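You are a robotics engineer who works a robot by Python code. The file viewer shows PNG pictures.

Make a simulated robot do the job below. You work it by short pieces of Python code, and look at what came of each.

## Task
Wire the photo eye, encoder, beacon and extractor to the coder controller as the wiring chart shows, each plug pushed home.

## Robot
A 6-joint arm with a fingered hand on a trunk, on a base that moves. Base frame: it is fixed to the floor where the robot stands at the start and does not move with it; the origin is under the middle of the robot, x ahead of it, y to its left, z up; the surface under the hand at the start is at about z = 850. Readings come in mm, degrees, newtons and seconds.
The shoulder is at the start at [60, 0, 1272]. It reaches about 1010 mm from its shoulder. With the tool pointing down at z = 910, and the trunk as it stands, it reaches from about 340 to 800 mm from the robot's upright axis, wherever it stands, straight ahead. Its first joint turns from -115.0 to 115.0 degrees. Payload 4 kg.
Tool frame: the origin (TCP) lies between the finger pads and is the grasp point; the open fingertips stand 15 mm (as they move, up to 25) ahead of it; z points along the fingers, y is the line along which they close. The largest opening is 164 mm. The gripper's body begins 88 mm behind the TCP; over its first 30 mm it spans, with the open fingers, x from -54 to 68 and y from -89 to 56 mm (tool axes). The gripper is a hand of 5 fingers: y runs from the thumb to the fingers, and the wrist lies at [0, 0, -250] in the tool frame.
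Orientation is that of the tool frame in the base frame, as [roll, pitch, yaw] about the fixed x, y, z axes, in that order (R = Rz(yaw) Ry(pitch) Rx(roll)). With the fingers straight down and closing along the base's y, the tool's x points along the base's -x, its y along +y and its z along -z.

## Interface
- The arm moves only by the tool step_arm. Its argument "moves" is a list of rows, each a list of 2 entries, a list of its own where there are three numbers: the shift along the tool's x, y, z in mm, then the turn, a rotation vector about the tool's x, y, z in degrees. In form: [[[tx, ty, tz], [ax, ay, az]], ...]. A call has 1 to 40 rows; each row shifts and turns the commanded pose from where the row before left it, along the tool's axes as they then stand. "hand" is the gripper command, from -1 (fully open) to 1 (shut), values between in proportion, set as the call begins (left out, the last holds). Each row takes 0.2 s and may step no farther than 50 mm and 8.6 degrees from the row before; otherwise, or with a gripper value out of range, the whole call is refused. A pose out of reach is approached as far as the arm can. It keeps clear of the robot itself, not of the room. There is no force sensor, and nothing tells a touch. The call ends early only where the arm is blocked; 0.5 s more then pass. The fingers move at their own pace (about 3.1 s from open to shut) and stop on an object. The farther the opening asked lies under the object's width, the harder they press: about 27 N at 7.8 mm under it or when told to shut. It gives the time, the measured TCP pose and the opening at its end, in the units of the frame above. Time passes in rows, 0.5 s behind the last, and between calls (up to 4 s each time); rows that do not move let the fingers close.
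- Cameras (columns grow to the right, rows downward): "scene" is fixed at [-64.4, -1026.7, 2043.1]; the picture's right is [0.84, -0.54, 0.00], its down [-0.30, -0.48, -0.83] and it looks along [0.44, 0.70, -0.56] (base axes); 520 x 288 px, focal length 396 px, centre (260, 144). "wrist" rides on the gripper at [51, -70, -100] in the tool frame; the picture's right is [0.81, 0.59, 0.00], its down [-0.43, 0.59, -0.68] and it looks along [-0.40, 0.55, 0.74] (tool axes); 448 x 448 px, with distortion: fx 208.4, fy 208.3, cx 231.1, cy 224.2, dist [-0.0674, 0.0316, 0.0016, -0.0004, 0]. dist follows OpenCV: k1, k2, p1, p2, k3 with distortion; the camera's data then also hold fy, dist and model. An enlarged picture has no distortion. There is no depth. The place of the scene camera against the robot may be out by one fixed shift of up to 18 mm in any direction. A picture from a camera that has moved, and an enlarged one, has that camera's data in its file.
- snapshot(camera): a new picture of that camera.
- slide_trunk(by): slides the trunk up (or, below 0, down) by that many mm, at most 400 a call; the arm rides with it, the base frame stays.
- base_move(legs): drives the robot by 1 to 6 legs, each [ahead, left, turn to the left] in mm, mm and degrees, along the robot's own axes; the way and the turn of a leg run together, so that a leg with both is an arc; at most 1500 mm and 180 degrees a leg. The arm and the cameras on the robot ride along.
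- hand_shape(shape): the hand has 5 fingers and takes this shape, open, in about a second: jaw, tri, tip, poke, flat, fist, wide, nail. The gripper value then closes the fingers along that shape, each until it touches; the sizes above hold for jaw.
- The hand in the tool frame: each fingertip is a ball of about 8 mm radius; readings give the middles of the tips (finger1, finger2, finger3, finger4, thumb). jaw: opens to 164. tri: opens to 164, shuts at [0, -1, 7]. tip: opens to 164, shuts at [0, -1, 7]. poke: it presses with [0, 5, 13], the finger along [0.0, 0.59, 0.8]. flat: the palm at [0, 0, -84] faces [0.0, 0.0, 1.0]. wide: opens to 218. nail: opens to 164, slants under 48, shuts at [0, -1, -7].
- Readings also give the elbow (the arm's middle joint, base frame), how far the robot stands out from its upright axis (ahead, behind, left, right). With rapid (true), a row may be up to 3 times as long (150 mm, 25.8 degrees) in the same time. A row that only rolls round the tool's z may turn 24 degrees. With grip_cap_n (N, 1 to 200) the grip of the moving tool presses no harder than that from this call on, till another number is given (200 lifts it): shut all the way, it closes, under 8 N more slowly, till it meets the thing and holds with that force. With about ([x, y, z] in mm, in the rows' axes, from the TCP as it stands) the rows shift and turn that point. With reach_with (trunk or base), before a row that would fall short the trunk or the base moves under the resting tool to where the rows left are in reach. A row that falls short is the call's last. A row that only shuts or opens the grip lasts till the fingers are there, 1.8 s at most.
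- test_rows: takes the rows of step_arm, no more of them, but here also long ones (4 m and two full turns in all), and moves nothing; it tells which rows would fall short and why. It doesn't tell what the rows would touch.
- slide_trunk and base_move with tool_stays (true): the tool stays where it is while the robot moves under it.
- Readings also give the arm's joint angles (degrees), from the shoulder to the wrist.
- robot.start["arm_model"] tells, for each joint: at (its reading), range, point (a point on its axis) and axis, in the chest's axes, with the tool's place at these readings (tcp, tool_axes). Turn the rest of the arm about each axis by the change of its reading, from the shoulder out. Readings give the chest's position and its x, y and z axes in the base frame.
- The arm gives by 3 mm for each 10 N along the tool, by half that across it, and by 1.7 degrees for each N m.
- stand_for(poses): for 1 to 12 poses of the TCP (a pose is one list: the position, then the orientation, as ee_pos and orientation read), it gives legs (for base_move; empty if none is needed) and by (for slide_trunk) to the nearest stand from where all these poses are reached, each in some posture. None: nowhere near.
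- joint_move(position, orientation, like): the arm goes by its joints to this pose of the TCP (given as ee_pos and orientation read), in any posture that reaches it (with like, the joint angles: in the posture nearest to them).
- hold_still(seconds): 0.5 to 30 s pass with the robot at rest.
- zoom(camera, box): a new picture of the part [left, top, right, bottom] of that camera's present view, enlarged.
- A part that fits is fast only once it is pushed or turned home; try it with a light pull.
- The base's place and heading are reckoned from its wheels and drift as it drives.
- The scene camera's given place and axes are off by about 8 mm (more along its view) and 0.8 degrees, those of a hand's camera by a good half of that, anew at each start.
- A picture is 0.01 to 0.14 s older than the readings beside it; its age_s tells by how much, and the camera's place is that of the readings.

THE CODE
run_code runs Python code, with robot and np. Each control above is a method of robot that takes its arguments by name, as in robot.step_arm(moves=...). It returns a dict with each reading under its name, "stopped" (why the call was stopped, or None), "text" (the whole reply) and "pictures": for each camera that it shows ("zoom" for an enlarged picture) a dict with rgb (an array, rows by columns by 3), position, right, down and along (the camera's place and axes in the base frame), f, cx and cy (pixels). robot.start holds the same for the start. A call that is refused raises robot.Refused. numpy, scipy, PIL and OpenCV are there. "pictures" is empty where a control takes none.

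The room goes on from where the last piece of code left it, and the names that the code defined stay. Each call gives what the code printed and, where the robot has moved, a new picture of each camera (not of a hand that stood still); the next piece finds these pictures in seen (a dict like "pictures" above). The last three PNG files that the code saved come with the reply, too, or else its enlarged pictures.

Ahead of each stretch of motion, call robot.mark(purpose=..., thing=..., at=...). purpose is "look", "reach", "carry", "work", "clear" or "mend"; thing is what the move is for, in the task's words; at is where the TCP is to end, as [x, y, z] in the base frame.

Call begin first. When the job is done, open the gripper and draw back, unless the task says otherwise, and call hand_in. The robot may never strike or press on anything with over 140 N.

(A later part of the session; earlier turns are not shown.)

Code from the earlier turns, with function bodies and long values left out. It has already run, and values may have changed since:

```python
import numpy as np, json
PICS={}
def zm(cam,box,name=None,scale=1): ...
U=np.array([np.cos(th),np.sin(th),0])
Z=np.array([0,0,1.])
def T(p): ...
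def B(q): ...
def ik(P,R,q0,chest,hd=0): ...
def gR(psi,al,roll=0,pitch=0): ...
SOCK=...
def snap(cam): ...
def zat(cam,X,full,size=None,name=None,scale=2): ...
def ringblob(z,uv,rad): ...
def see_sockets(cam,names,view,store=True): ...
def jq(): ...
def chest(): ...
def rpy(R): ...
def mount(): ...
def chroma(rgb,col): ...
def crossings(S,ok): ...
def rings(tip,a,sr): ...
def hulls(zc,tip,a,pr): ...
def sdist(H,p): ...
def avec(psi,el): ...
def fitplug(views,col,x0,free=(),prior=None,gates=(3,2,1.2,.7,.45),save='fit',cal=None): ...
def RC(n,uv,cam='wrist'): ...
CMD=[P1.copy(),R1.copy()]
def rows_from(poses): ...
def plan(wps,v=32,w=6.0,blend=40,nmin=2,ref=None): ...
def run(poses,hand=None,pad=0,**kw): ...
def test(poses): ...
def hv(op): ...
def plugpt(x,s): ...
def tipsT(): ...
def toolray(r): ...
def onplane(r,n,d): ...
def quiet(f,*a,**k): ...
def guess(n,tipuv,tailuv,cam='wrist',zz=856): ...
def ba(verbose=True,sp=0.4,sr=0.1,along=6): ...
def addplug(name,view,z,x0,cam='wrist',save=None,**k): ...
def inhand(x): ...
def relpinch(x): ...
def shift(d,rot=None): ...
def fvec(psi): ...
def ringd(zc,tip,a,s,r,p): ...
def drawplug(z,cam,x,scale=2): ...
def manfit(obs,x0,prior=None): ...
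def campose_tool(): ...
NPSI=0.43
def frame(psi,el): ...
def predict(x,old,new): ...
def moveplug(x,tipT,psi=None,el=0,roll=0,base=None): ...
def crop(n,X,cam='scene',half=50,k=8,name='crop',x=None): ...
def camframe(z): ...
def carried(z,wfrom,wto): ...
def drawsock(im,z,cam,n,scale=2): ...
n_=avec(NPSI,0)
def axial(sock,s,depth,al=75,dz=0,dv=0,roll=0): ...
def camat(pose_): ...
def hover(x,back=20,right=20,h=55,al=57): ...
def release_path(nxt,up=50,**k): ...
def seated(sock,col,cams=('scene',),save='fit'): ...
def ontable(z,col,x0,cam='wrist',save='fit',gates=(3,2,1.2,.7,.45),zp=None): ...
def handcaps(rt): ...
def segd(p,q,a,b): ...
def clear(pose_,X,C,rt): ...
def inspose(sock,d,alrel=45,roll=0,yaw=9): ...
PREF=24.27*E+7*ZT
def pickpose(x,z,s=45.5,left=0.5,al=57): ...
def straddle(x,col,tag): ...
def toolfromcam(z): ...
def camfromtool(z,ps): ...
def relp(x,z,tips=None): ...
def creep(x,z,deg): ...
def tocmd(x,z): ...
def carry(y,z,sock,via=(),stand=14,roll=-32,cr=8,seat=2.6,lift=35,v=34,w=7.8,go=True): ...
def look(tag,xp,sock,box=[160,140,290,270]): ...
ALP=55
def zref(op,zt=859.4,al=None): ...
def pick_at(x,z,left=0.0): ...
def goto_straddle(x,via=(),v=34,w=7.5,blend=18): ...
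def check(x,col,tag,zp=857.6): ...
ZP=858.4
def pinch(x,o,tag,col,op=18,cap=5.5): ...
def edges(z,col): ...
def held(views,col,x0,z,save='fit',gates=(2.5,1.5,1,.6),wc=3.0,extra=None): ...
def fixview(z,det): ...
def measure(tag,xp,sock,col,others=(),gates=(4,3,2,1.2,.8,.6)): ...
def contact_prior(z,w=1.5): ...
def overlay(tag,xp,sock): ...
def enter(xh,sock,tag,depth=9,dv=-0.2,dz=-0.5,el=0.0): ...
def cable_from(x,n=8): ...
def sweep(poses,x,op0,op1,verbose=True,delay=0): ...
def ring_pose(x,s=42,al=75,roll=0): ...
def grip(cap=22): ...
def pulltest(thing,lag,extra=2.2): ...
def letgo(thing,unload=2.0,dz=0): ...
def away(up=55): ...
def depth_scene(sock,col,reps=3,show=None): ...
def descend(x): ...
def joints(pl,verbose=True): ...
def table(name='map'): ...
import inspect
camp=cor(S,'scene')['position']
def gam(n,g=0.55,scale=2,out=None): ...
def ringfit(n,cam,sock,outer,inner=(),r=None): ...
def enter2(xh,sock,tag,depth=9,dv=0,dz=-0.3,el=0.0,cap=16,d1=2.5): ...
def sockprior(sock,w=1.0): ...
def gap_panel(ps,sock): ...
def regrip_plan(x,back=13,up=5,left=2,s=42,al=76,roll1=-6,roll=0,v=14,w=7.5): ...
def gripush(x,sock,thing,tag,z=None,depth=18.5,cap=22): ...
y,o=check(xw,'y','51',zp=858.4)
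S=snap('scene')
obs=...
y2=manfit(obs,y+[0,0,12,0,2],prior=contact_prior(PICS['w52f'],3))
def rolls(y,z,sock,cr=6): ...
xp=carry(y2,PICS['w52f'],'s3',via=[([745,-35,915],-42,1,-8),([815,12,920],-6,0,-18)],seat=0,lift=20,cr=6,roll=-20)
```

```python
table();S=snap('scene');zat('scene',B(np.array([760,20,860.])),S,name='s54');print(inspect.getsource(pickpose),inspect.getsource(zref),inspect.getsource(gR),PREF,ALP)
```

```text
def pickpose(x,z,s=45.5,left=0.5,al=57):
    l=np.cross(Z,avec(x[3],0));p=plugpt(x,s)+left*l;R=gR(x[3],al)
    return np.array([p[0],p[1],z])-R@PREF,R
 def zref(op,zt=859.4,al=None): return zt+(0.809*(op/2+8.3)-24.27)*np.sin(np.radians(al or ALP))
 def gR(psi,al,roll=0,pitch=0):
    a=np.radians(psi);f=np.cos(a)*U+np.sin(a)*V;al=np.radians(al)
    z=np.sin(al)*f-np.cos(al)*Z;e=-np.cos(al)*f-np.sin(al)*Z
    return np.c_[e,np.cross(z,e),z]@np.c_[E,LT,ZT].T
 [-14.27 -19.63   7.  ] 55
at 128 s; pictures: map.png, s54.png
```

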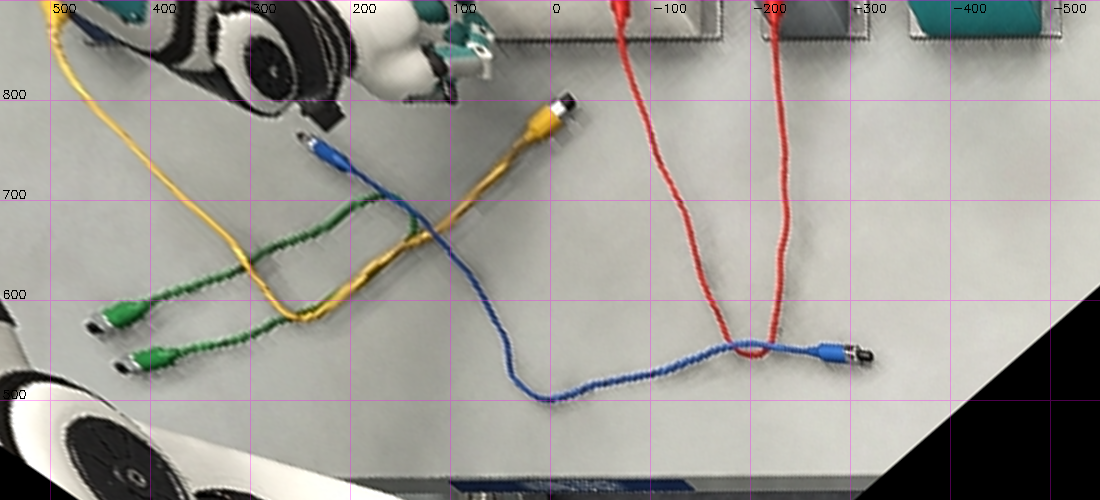

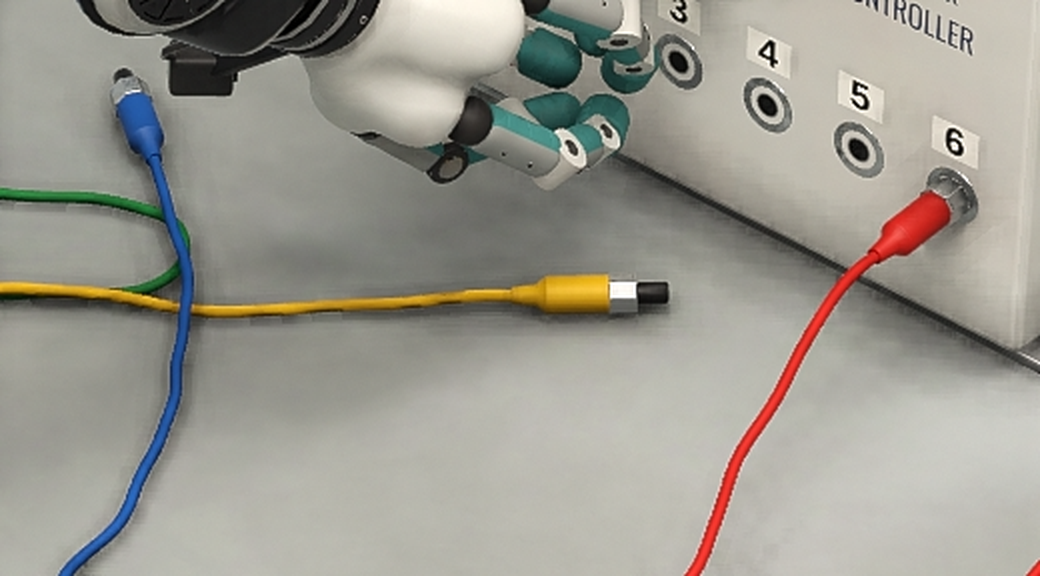

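```python
x0=guess('s54',(670/2,293/2),(512/2,295/2),cam='scene',zz=ZP);print(x0)
xy2=ontable(PICS['s54'],'y',x0,cam='scene',gates=(4,3,2,1.2,.8))
SP=44.5
def pick_at(x,z,left=0.0): return pickpose(x,z,s=SP+0.3,left=left,al=ALP)
def pinch(x,o,tag,col,op=18,cap=5.5):
    a=avec(x[3],0);l=np.cross(Z,a);dl=np.clip(-(o[3,1]+o[4,1])/2,-2.5,2.5);ds=np.clip((o[3,0]+o[4,0])/2-SP,-3,3)
    dz=zref(33)-(CMD[0]+CMD[1]@PREF)[2]
    r=run([shift(dz*.65*Z+dl*l+ds*a),shift(dz*Z+dl*l+ds*a)],hand=hv(33),grip_cap_n=cap);print(r['fingertips'])
    r=run([shift(-1.8*Z),shift(-3.0*Z),shift(-3.0*Z),shift(-3.0*Z),shift(2*Z),shift(11*Z)],hand=hv(op));print(r['fingertips'])
    return zm('wrist',[160,150,270,260],'w'+tag,2)
def panelgap(pl,op):
    return np.round([min(855-max((P+R@a)@U,(P+R@b)@U)-r_ for a,b,r_ in handcaps([op/2+8]*5)+[(np.array([51,-70,-100.]),np.array([51,-70,-125.]),25)]) for P,R in pl],0)
pl=plan([shift(-18*n_),pick_at(xy2,900)],v=25,w=7.5,blend=12);print(len(pl),panelgap(pl,43),panelgap(pl,23));joints(pl)
```

```text
[782.06 142.08 858.4  -47.72   0.3 ]
plug [782.06 142.08 858.4  -47.72   0.2 ] {} n [(0, 0)] med 0.0
10 [30. 39. 43. 46. 50. 54. 55. 55. 56. 56.] [36. 46. 49. 52. 56. 60. 60. 61. 62. 62.]
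[[-26 -28 -32 -36 -40 -43 -46 -49 -50 -51]
 [ 52  51  53  54  56  58  60  63  64  65]
 [109 110 108 105 102  98  93  87  83  81]
 [ 33  36  47  58  69  79  89  97 103 105]
 [-34 -36 -39 -41 -44 -47 -50 -53 -56 -57]
 [ -3  -2  -3  -3  -3  -4  -4  -4  -4  -4]
 [  0   0   0   0   0   0   0   0   0   0]]
at 128 s; pictures: fit.png
```

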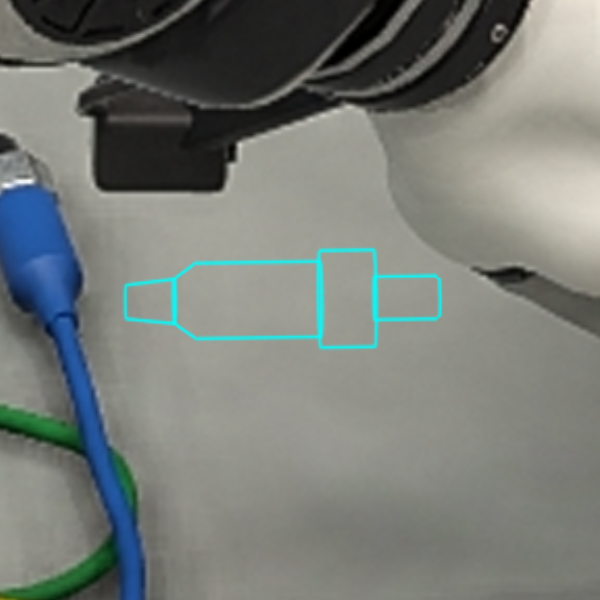

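```python
x0=guess('s54',(670,293),(512,295),cam='scene',zz=ZP);print(x0)
xy2=ontable(PICS['s54'],'y',x0,cam='scene',gates=(4,3,2,1.2,.8))
pl=plan([shift(-18*n_),pick_at(xy2,900)],v=25,w=7.5,blend=12);print(len(pl),panelgap(pl,43),panelgap(pl,23));joints(pl)
```

```text
[798.4  -26.29 858.4  -47.76   0.3 ]
plug [798.11 -25.71 858.4  -47.82   0.16] {} n [(131, 40)] med 0.13
10 [30. 39. 40. 41. 43. 45. 44. 41. 40. 40.] [36. 45. 46. 47. 49. 50. 48. 47. 46. 46.]
[[-26 -27 -29 -30 -31 -33 -34 -34 -35 -35]
 [ 52  51  52  54  55  56  57  58  59  60]
 [109 110 109 107 105 103 101  98  96  95]
 [ 33  35  42  50  57  65  72  79  83  86]
 [-34 -36 -38 -40 -42 -44 -45 -47 -48 -49]
 [ -3  -2  -1   0   1   2   3   4   5   5]
 [  0   0   0   0   0   0   0   0   0   0]]
at 128 s; pictures: fit.png
```

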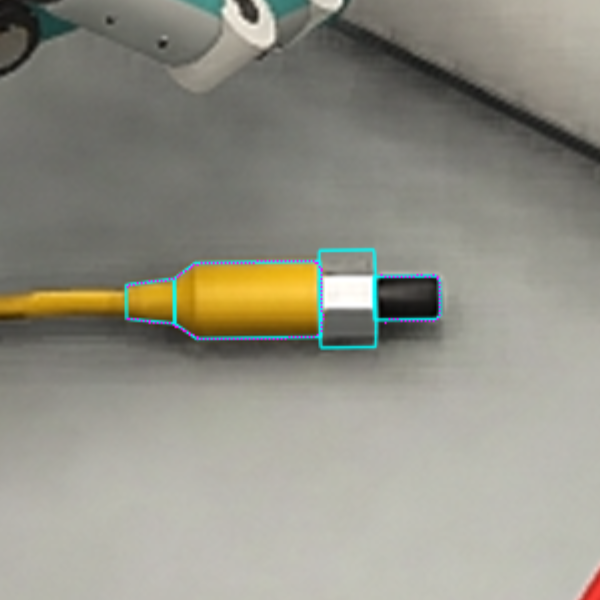

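```python
robot.mark(purpose='mend',thing='yellow lead, second plug: pick it up again',at=pick_at(xy2,zref(43))[0].tolist())
def goto_pick(x,wps,v=42,op=43):
    pl=plan(list(wps)+[pick_at(x,892),pick_at(x,872)],v=v,w=7.5,blend=12)[:-1]+[pick_at(x,872),pick_at(x,866),pick_at(x,zref(43)+1.5)]
    return pl
pl=goto_pick(xy2,[shift(-18*n_)],v=22);print(np.round([T(p+r@PREF) for p,r in pl],0).T)
r=run(pl,hand=hv(43));print(r['fingertips'])
y,o=check(xy2,'y','55',zp=858.4)
```

```text
[[783. 774. 771. 771. 770. 770. 769. 769. 768. 768. 768. 768. 768.]
 [ 17.  17.  15.  14.  13.  12.  10.   9.   8.   7.   7.   7.   7.]
 [918. 917. 914. 910. 907. 903. 899. 896. 890. 879. 872. 866. 861.]]
t 131.1 stopped None err [-0.68  1.01  1.14] rot [-0.1   0.03  0.16] open 41.9 q [-34.9, 64.7, 0.0, 92.4, 83.7, -49.0, 8.0]
[[27.2, -9.0, 5.8], [16.7, 24.0, 7.2], [-17.2, 24.3, 6.5], [-27.8, -8.6, 7.4], [-0.4, -29.1, 7.1]]
plug [797.13 -17.66 861.03 -49.75  -0.9 ] {} n [(305, 72)] med 0.68
f1(21.4,21.9,27.1) f2(7.8,-5.5,43.3) f3(18.5,-33.5,27.4) f4(36.5,-23.4,-0.3) th(38.2,10.8,-0.5)
off: left 6.3, s 37.4
at 131 s; pictures: scene, wrist, w55.png, fit.png
```

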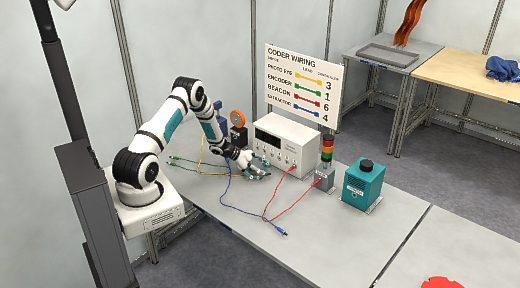

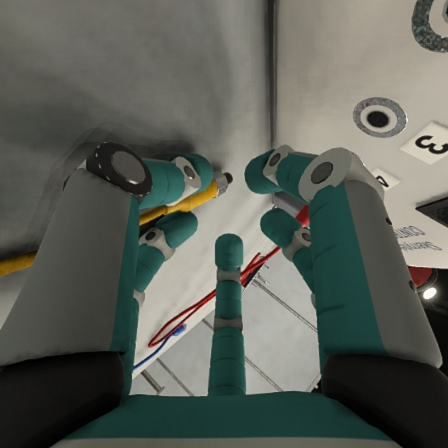

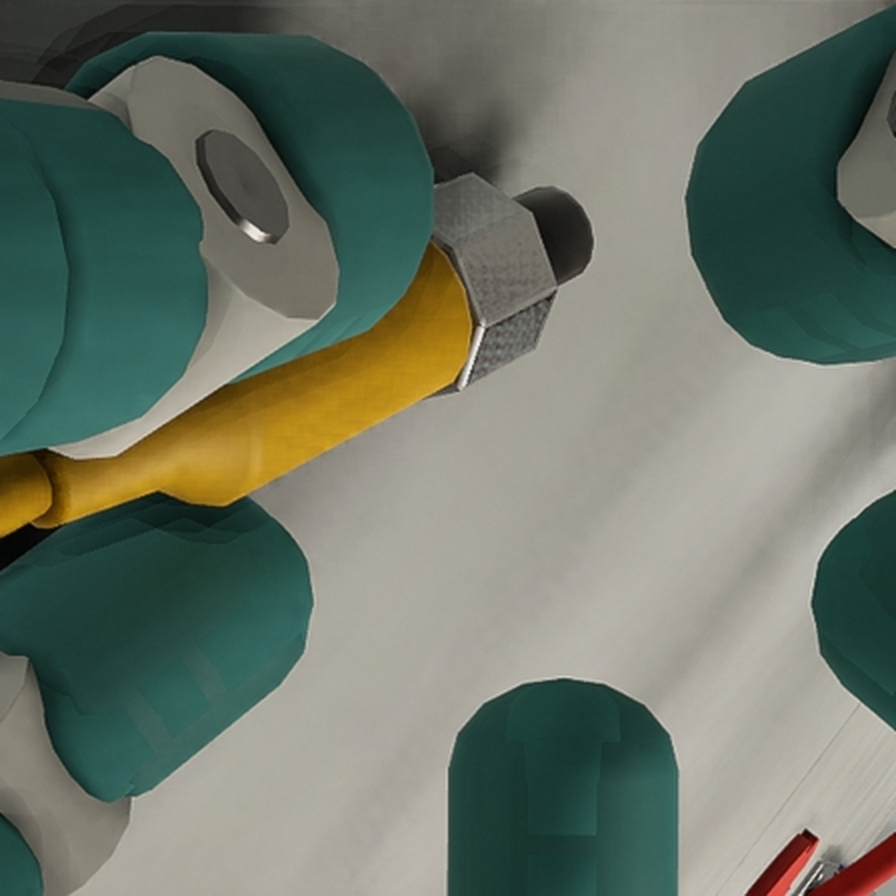

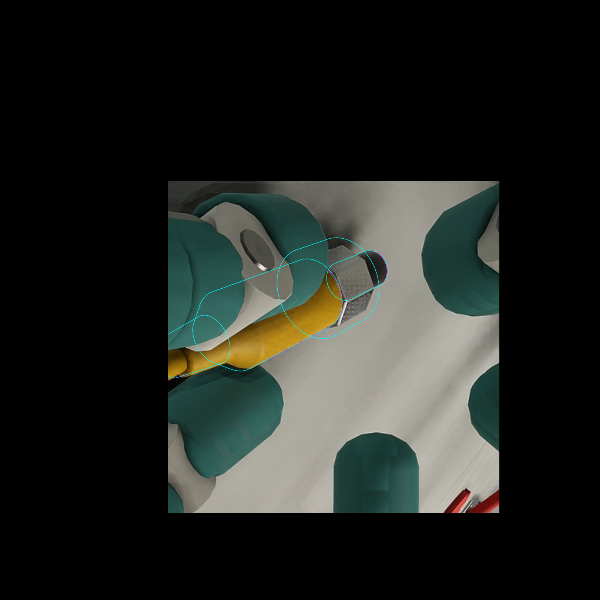

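```python
def check(x,col,tag,zp=858.4,new=True):
    z=zm('wrist',[160,150,270,260],'w'+tag,2) if new else PICS['w'+tag];zc=camfromtool(z,CMD)
    y,_=fitplug([(zc,'wrist')],col,x,prior=lambda y:[(y[2]-zp)*400,(y[4]-0.2)*100],gates=(3,2,1,.6));o=relp(y,zc)
    print('off: left %.1f, s %.1f'%(-(o[3,1]+o[4,1])/2,(o[3,0]+o[4,0])/2));return y,o
y,o=check(xy2,'y','55',new=False)
S=snap('scene');zat('scene',plugpt(xy2,20),S,name='s55');q=crop('s55',plugpt(xy2,20),name='s55c');overlay('55',xy2,'s3');relp(xy2,camfromtool(PICS['w55'],CMD))
```

```text
plug [798.72 -24.49 858.4  -47.63   0.04] {} n [(280, 91)] med 0.39
f1(26.3,26.1,30.1) f2(13.4,-1.8,46.1) f3(25.4,-29.4,30.4) f4(43.5,-18.6,3.0) th(43.9,15.7,2.7)
off: left 1.5, s 43.7
f1(26.8,27.3,30.1) f2(13.8,-0.6,46.1) f3(25.7,-28.2,30.4) f4(43.9,-17.4,3.1) th(44.4,16.8,2.8)
at 131 s; pictures: s55.png, s55c.png, ov.png
```

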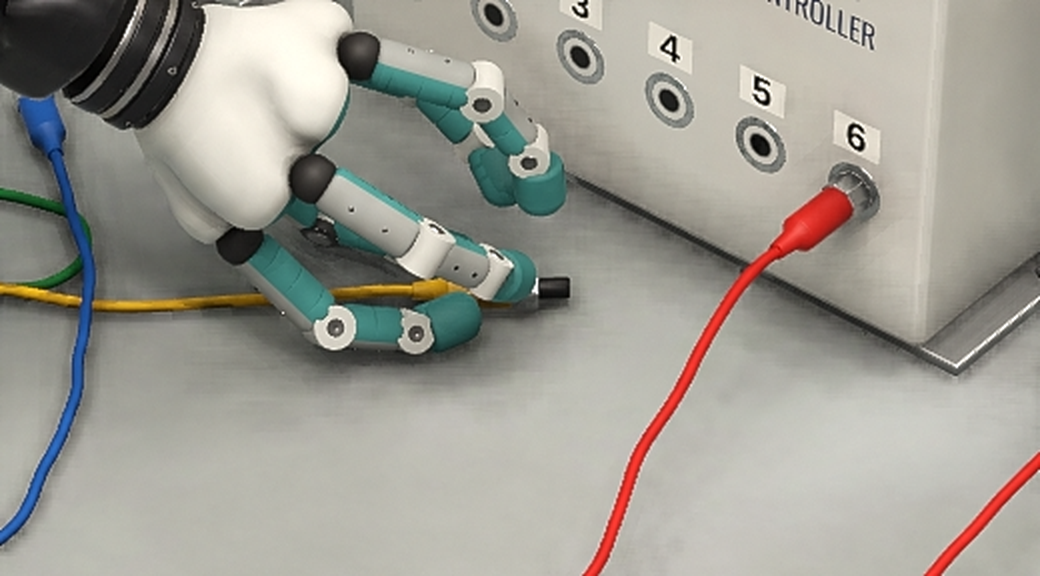

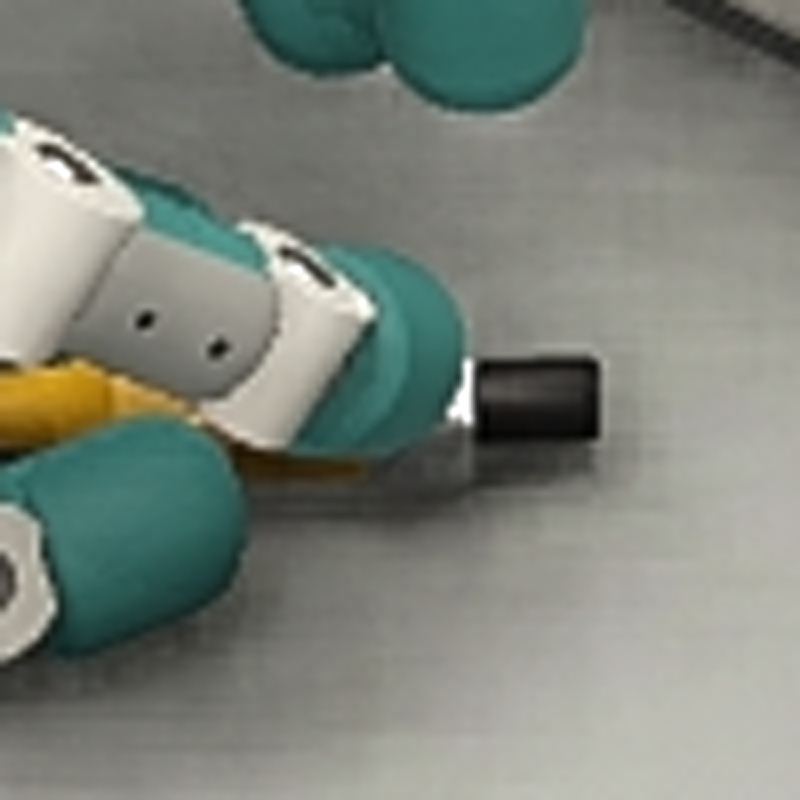

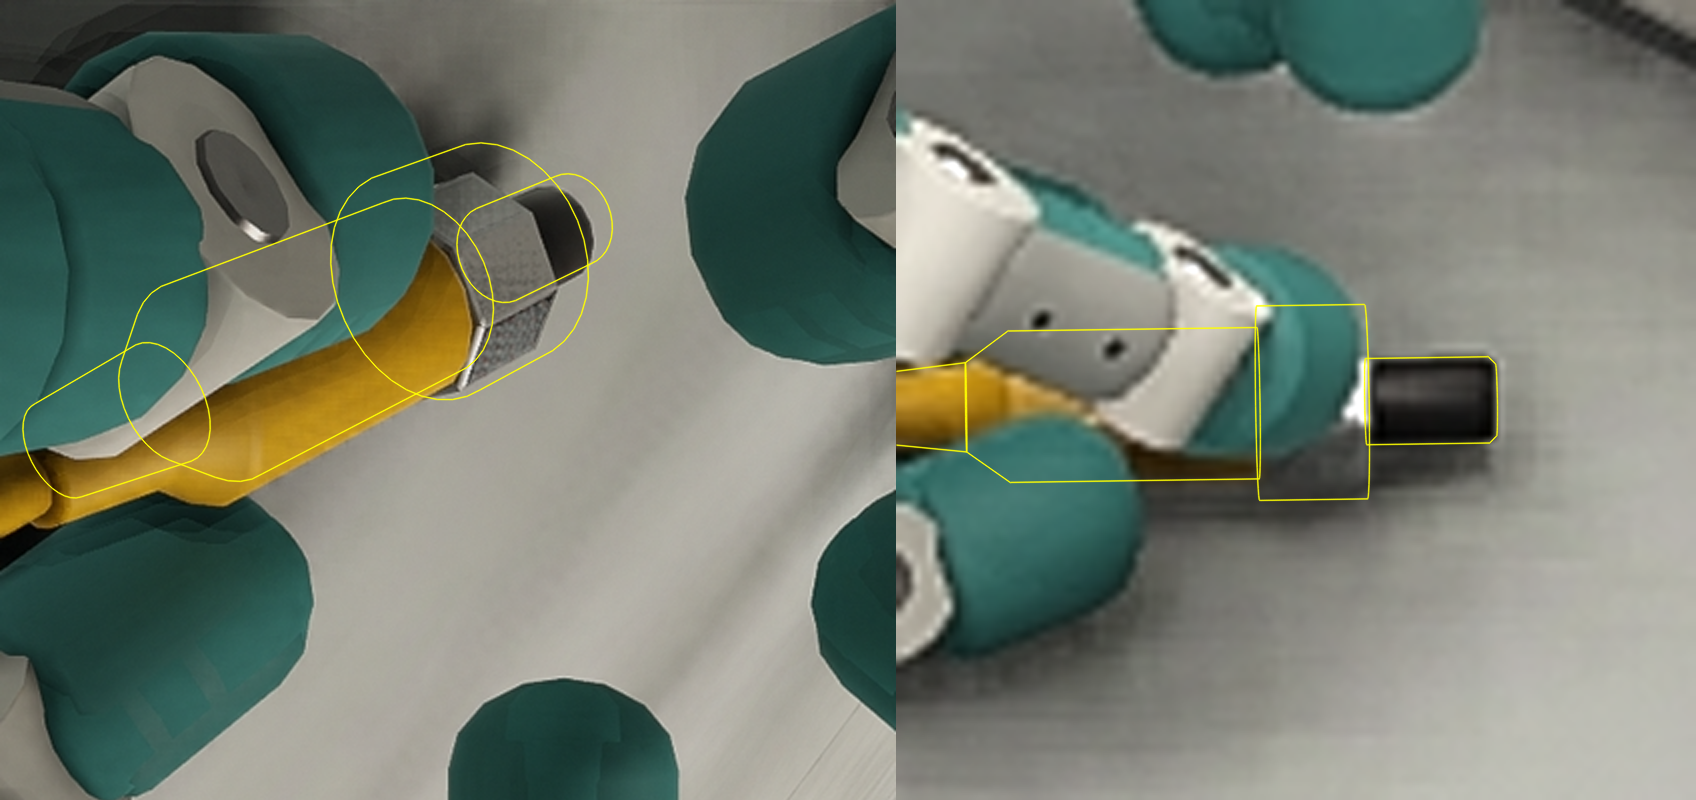

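```python
z=pinch(y,o,'56','y')
S=snap('scene');zat('scene',plugpt(y,20)+11*Z,S,name='s56');crop('s56',plugpt(y,20)+11*Z,name='s56c');PICS['w56f']=fixview(z,{})
def held2(tag,col,x0,wc=30):
    z=PICS['w'+tag+'f'];pr=contact_prior(z,wc)
    x,_=fitplug([(z,'wrist'),(PICS['s'+tag],'scene')],col,x0,prior=pr,gates=(3,2,1.2,.7),save=None);relp(x,z);return x
y2=held2('56','y',y+[0,0,12,0,1]);overlay('56',y2,'s3')
```

```text
t 132.0 stopped None err [-0.23 -0.43 -0.65] rot [-0.1   0.03  0.16] open 34.4 q [-35.0, 65.5, 0.0, 91.6, 83.8, -49.0, 8.0]
[[17.6, -5.7, 3.6], [11.9, 15.9, 4.6], [-11.4, 16.7, 4.5], [-21.9, -5.4, 4.6], [-0.1, -22.1, 5.1]]
t 133.7 stopped None err [ 0.39 -1.86  0.55] rot [-0.1   0.03  0.16] open 31.5 q [-34.9, 63.9, 0.0, 92.7, 84.2, -48.9, 7.3]
[[18.9, -6.1, 3.8], [10.7, 16.6, 3.6], [-12.5, 17.0, 4.0], [-23.2, -3.4, 5.6], [-0.3, -21.9, 6.6]]
view fix [-0.04  0.32  0.07] [0. 0. 0.] res 0
plug [799.65 -26.66 871.52 -46.46   1.29] {} n [(243, 4), (41, 47)] med 0.64
f1(30.9,20.3,22.8) f2(23.4,0.2,33.9) f3(31.4,-18.7,23.1) f4(43.6,-15.2,3.8) th(43.0,14.2,1.8)
at 134 s; pictures: scene, wrist, s56.png, s56c.png, ov.png
```

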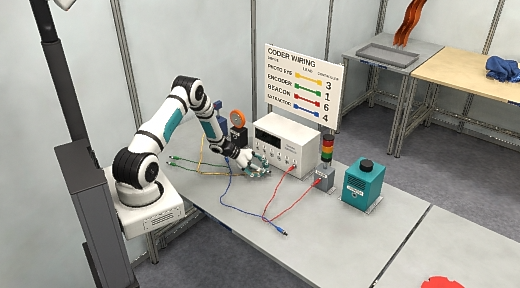

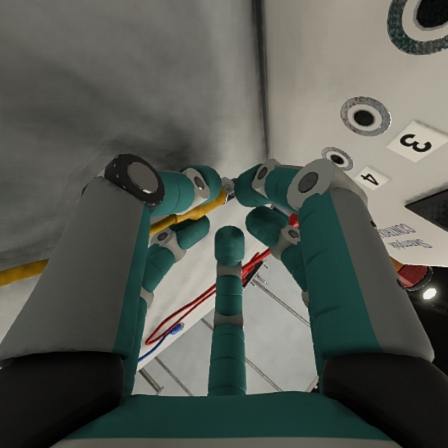

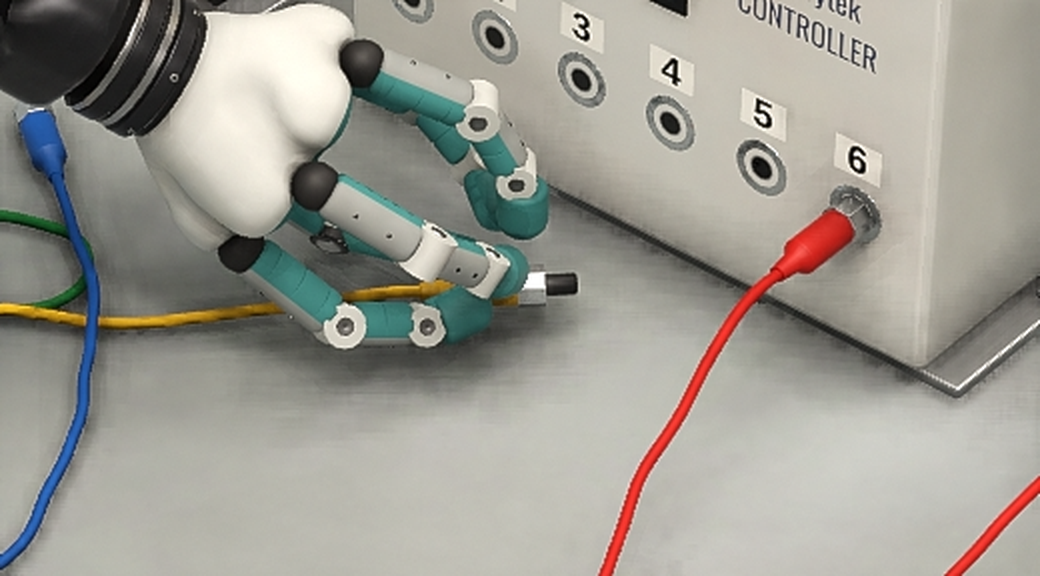

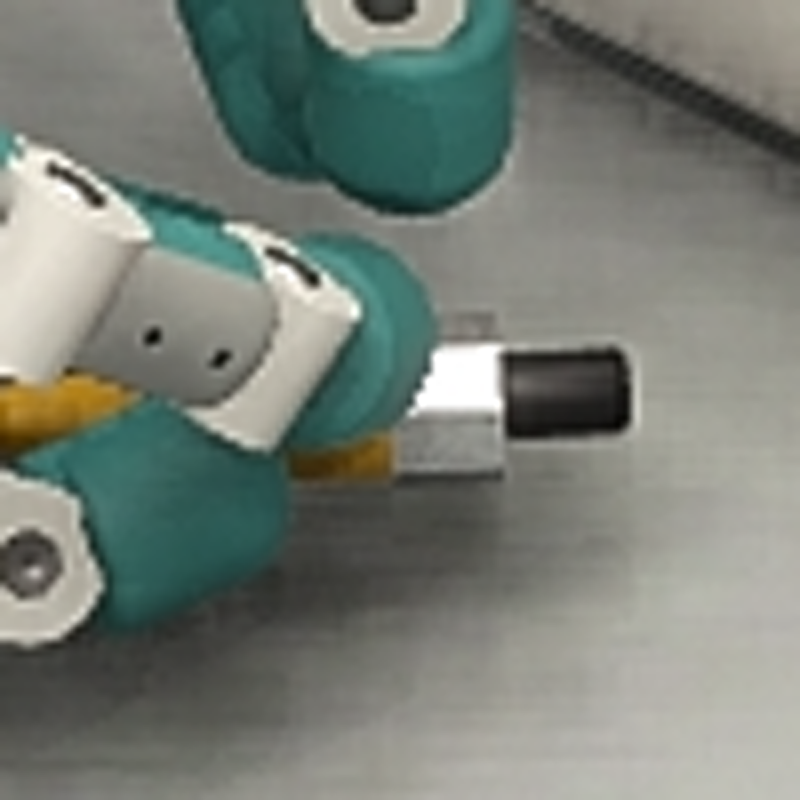

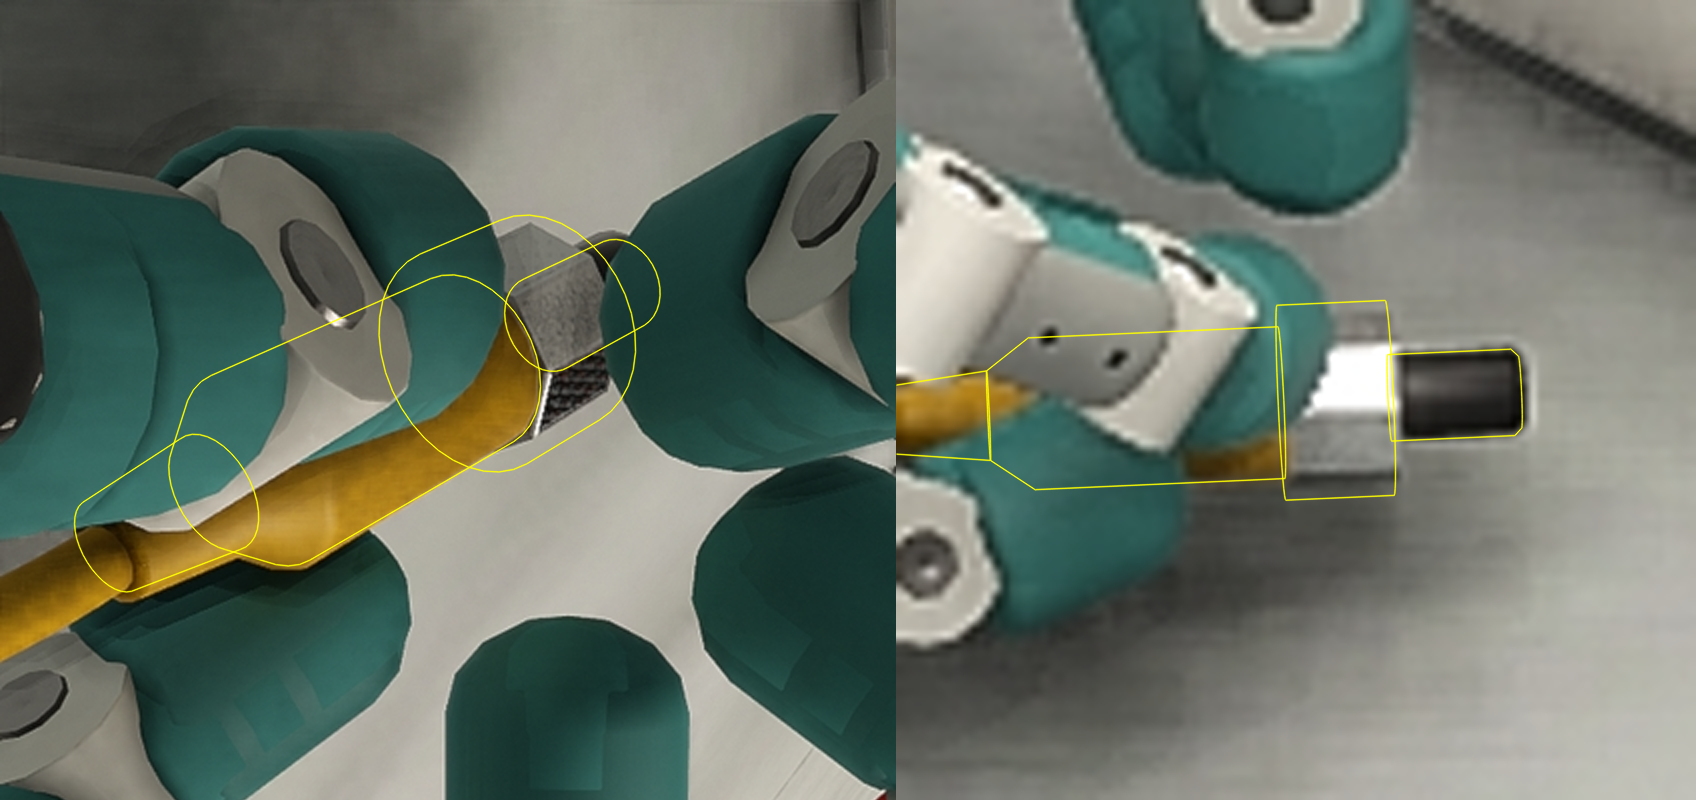

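```python
rolls(y2,PICS['w56f'],'s3',7)
via=[([808,-68,886],-46,2,0),([822,-40,903],-20,1,-8),([830,10,918],-3,0,-18)]
pl=carry(y2,PICS['w56f'],'s3',via=via,seat=0,lift=5,cr=7,roll=-20,stand=16,v=26,w=6.5,go=False);print(panelgap(pl,26))
```

```text
0 [-21.  51. 106.  11. -23.  30.] 0.0 [ -8. -10.  -5.   0.  -0.]
-10 [-25.  51. 105.  33. -26.   5.] 0.0 [-4. -5. -3.  1. -2.]
-16 [-27.  52. 104.  43. -30.  -7.] 0.0 [-1. -2. -1.  2. -3.]
-22 [-29.  54. 103.  51. -33. -16.] 0.0 [ 2.  0.  1.  3. -4.]
-28 [-31.  55. 102.  57. -38. -24.] 0.0 [ 4.  3.  3.  2. -5.]
-34 [-33.  57. 100.  61. -42. -31.] 0.0 [ 7.  5.  5.  2. -6.]
12 rows
every row is in reach
fingertips at the last pose, as now bent (base frame): [[767.0, 271.0, 934.0], [779.0, 259.0, 950.0], [776.0, 236.0, 947.0], [763.0, 230.0, 930.0], [756.0, 255.0, 918.0]]
[44. 40. 35. 35. 36. 38. 37. 34. 32. 29. 26. 22.]
at 134 s; pictures: scene, wrist
```

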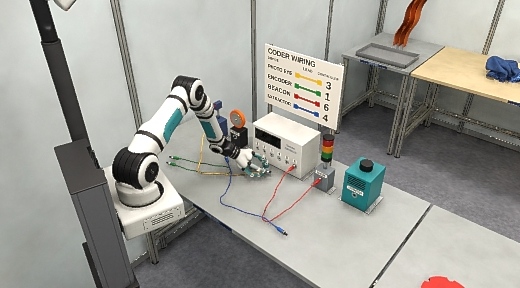

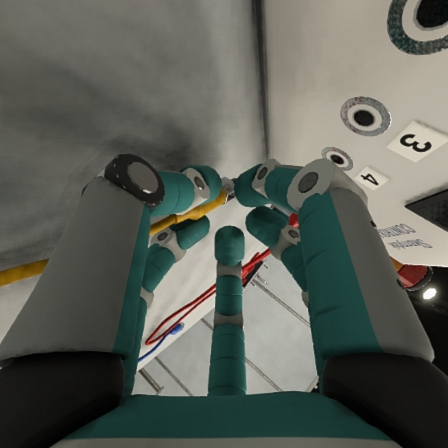

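```python
robot.mark(purpose='carry',thing='yellow lead, plug for controller socket 3',at=pl[-1][0].tolist())
xp=carry(y2,PICS['w56f'],'s3',via=via,seat=0,lift=5,cr=7,roll=-21,stand=16,v=26,w=6.5)
print(xp);look('57',xp,'s3');overlay('57',xp,'s3');gam('w57',.7)
```

```text
12 rows
every row is in reach
fingertips at the last pose, as now bent (base frame): [[767.0, 271.0, 933.0], [779.0, 259.0, 949.0], [776.0, 236.0, 948.0], [763.0, 230.0, 930.0], [756.0, 255.0, 918.0]]
t 136.4 stopped None err [1.62 0.04 2.08] rot [-0.18 -0.   -0.14] open 32.6 q [-28.8, 52.8, 0.0, 103.9, 49.8, -33.0, -14.9]
[[19.1, -5.3, 4.8], [10.7, 16.6, 3.6], [-12.0, 16.4, 5.2], [-22.1, -3.6, 5.6], [-0.3, -21.9, 6.6]]
[839.76  18.14 920.19   0.43  -0.  ]
at 136 s; pictures: scene, wrist, s57c.png, ov.png, w57g.png
```

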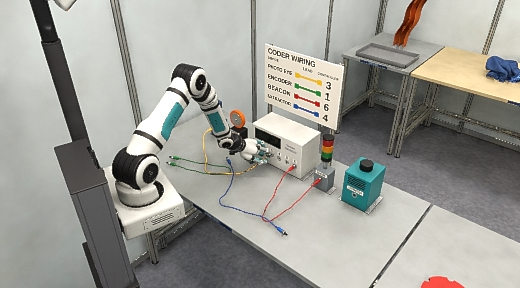

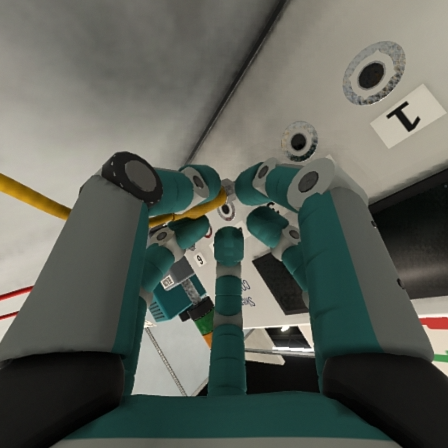

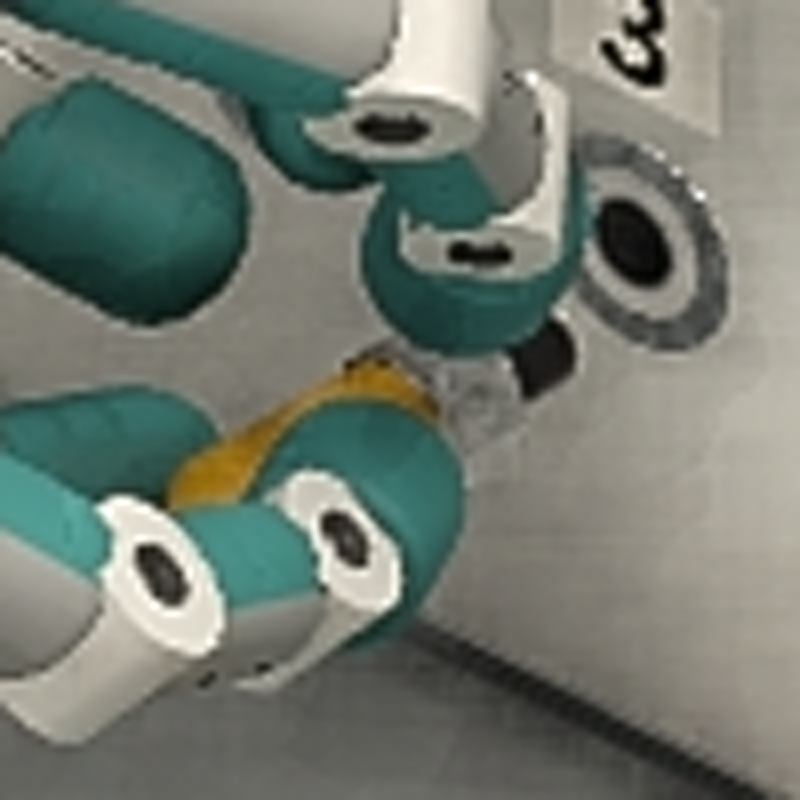

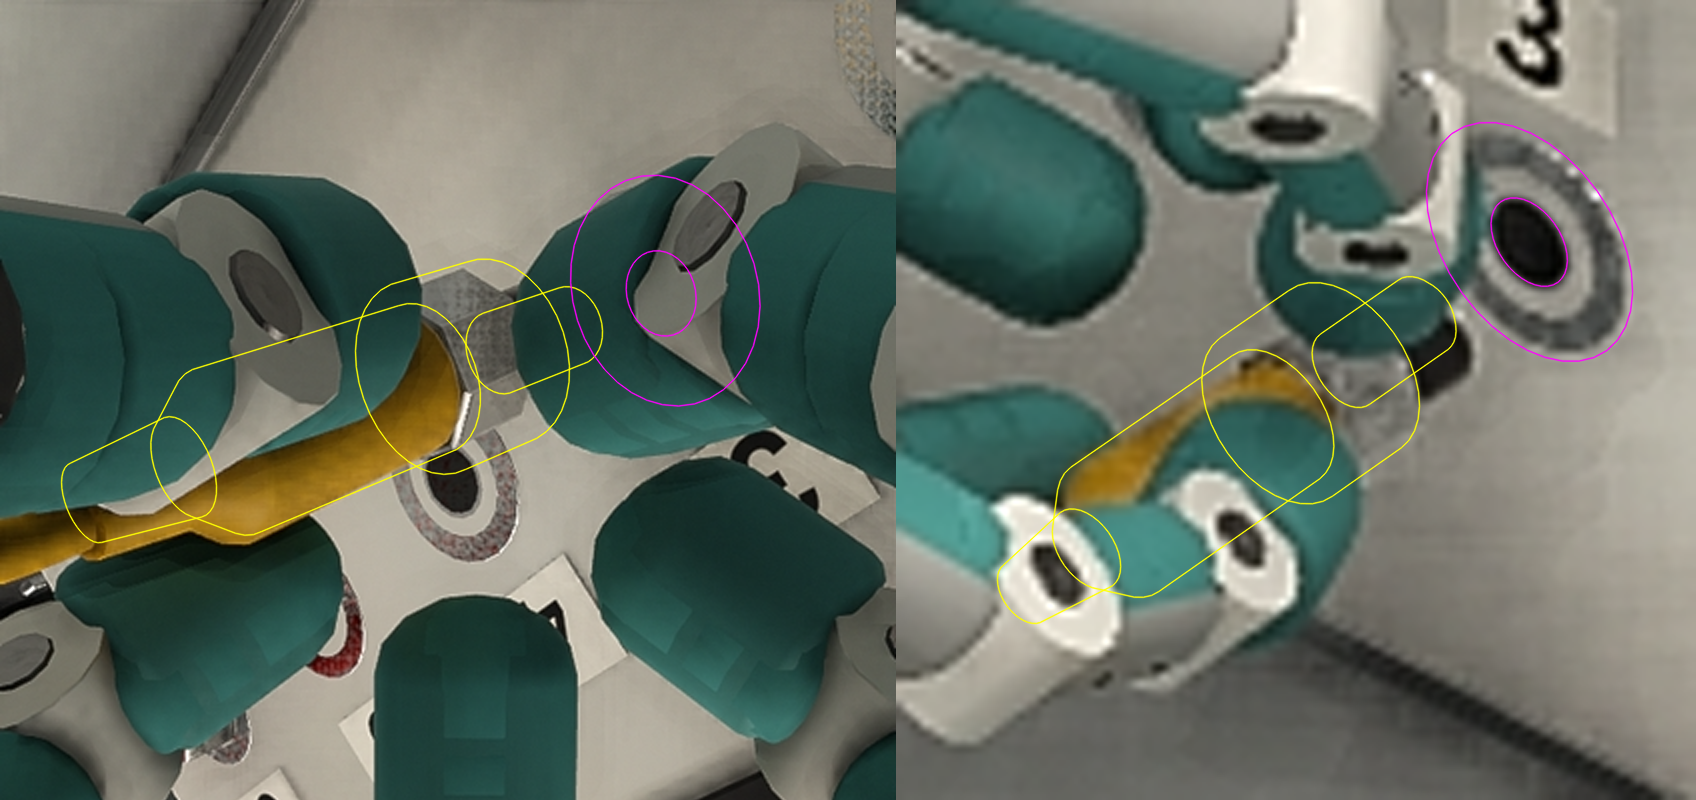

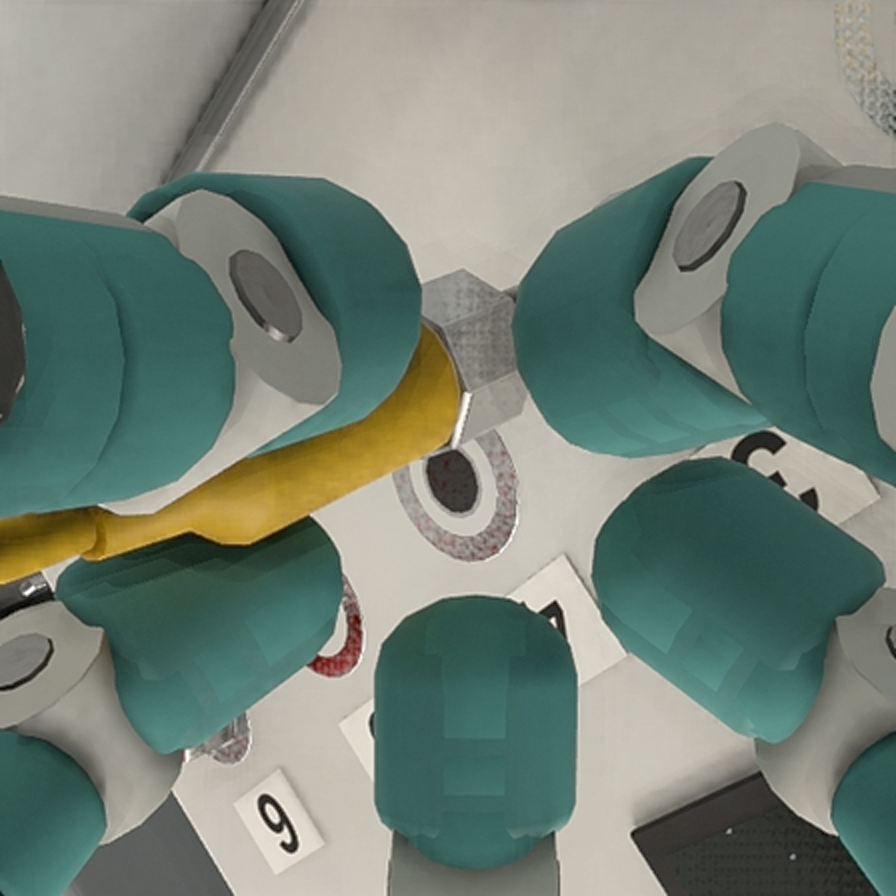

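```python
det=see_sockets('wrist',['s1','s2','s4'],'w57')
PICS['w57f']=fixview(PICS['w57'],det)
obs=[('w57f','wrist',dict(body=[(440,448),(400,468),(350,493),(300,520),(265,540),(245,545)],front=[(428,323),(447,350),(458,385),(460,405),(452,435)],tail=[(105,558),(145,545),(190,532)],rear=[(95,512),(103,530),(101,553)])),
     ('s57c','scene',dict(pin=[(555,318),(572,335),(579,358),(568,378),(545,392),(528,401)],front=[(360,364),(385,365),(410,381),(435,408)],body=[(170,480),(190,458),(240,432),(290,405),(335,378)]))]
xh=manfit(obs,xp,prior=contact_prior(PICS['w57f']));print(xh[:3]-T(SOCK['s3']));overlay('57',xh,'s3');relp(xh,PICS['w57f'])
```

```text
s1 px off [-5.7 -6. ] on panel [855.05 109.89 919.38]
s2 px off [-8.  -0.8] on panel [855.4   63.35 919.46]
s4 px off [-7.5  4. ] on panel [856.11 -29.77 919.84]
view fix [ 1.38 -0.22  0.25] [ 0.15 -0.03  0.08] res 1.1100235391477007
plug [839.83  16.18 917.9   -0.9   -3.22] rms 0.72 sd [0.18 0.25 0.17 0.42 0.21]
[-15.92  -1.95  -2.29]
f1(27.6,26.3,13.6) f2(20.9,11.6,30.7) f3(28.9,-9.3,26.7) f4(42.7,-11.9,9.2) th(42.4,13.8,-3.2)
at 136 s; pictures: sock_wrist.png, ov.png
```

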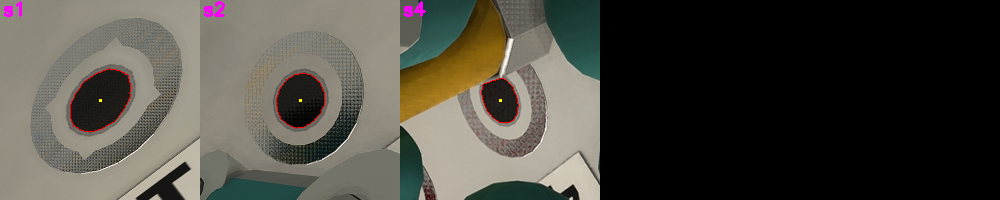

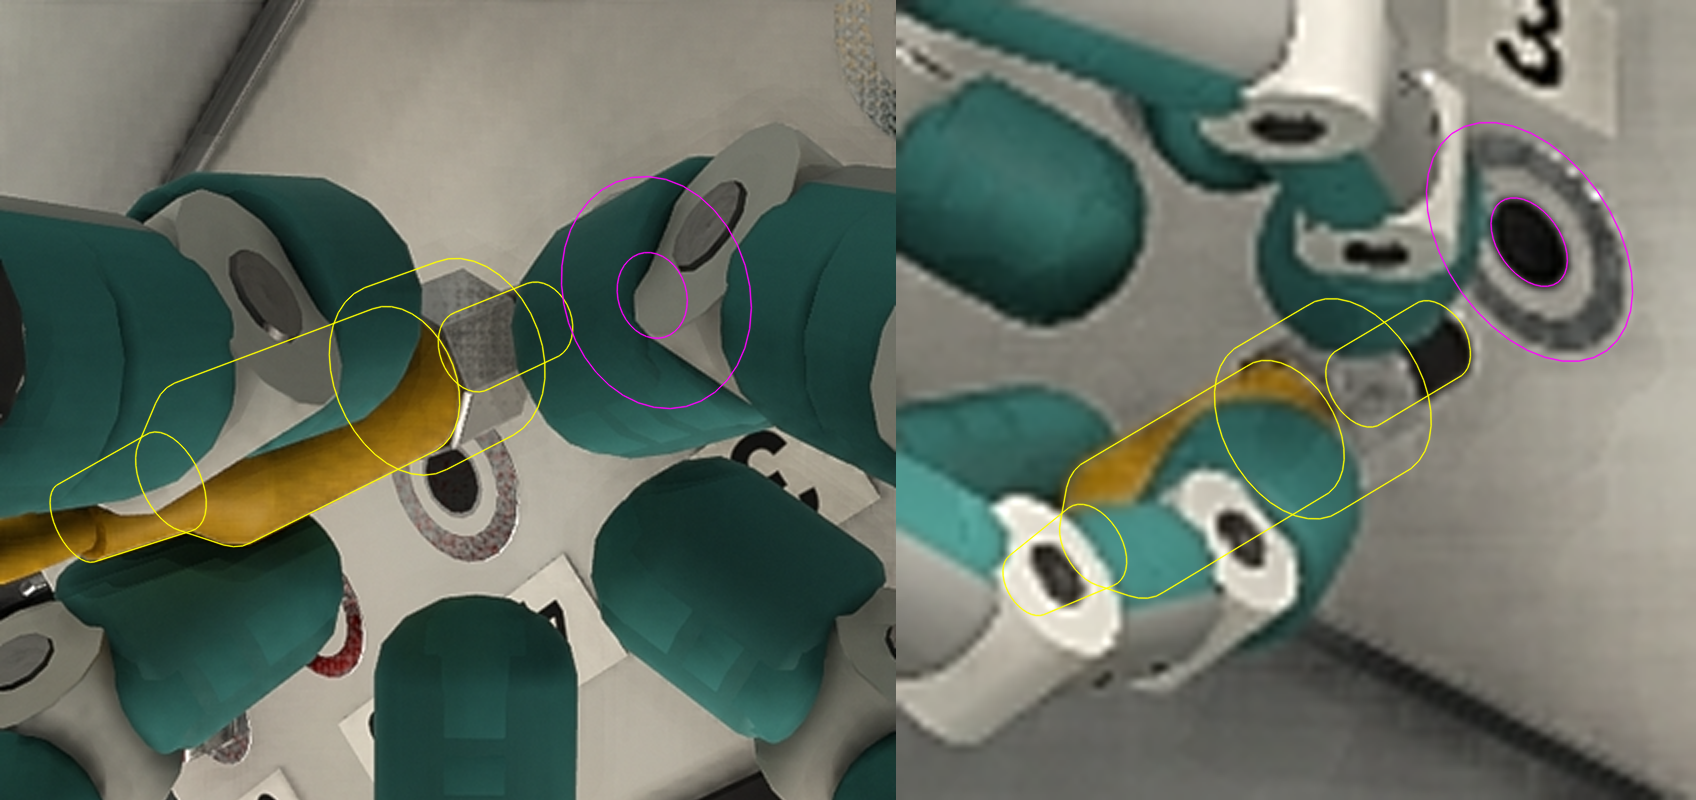

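```python
robot.mark(purpose='work',thing='yellow plug into controller socket 3',at=(CMD[0]+25*n_).tolist())
xp=enter2(xh,'s3','58',depth=9.5,dz=0.0)
```

```text
t 137.8 stopped None err [-0.82  0.76  2.34] rot [ 0.06  0.32 -0.09] open 32.6 q [-28.2, 54.6, 0.0, 102.0, 44.5, -34.6, -10.8]
[[19.1, -5.3, 4.8], [10.7, 16.6, 3.6], [-12.0, 16.4, 5.2], [-22.6, -4.7, 6.3], [-0.3, -21.9, 6.6]]
t 138.9 stopped None err [0.25 0.9  0.34] rot [0.06 0.32 0.01] open 23.5 q [-28.0, 55.2, 0.0, 100.5, 44.9, -34.0, -11.6]
[[11.6, -3.5, 3.2], [7.3, 9.6, 2.5], [-7.8, 11.2, 3.8], [-11.7, -5.3, 2.7], [-0.5, -15.0, 5.0]]
at 139 s; pictures: scene, wrist, s58.png, s58c.png, ov.png
```

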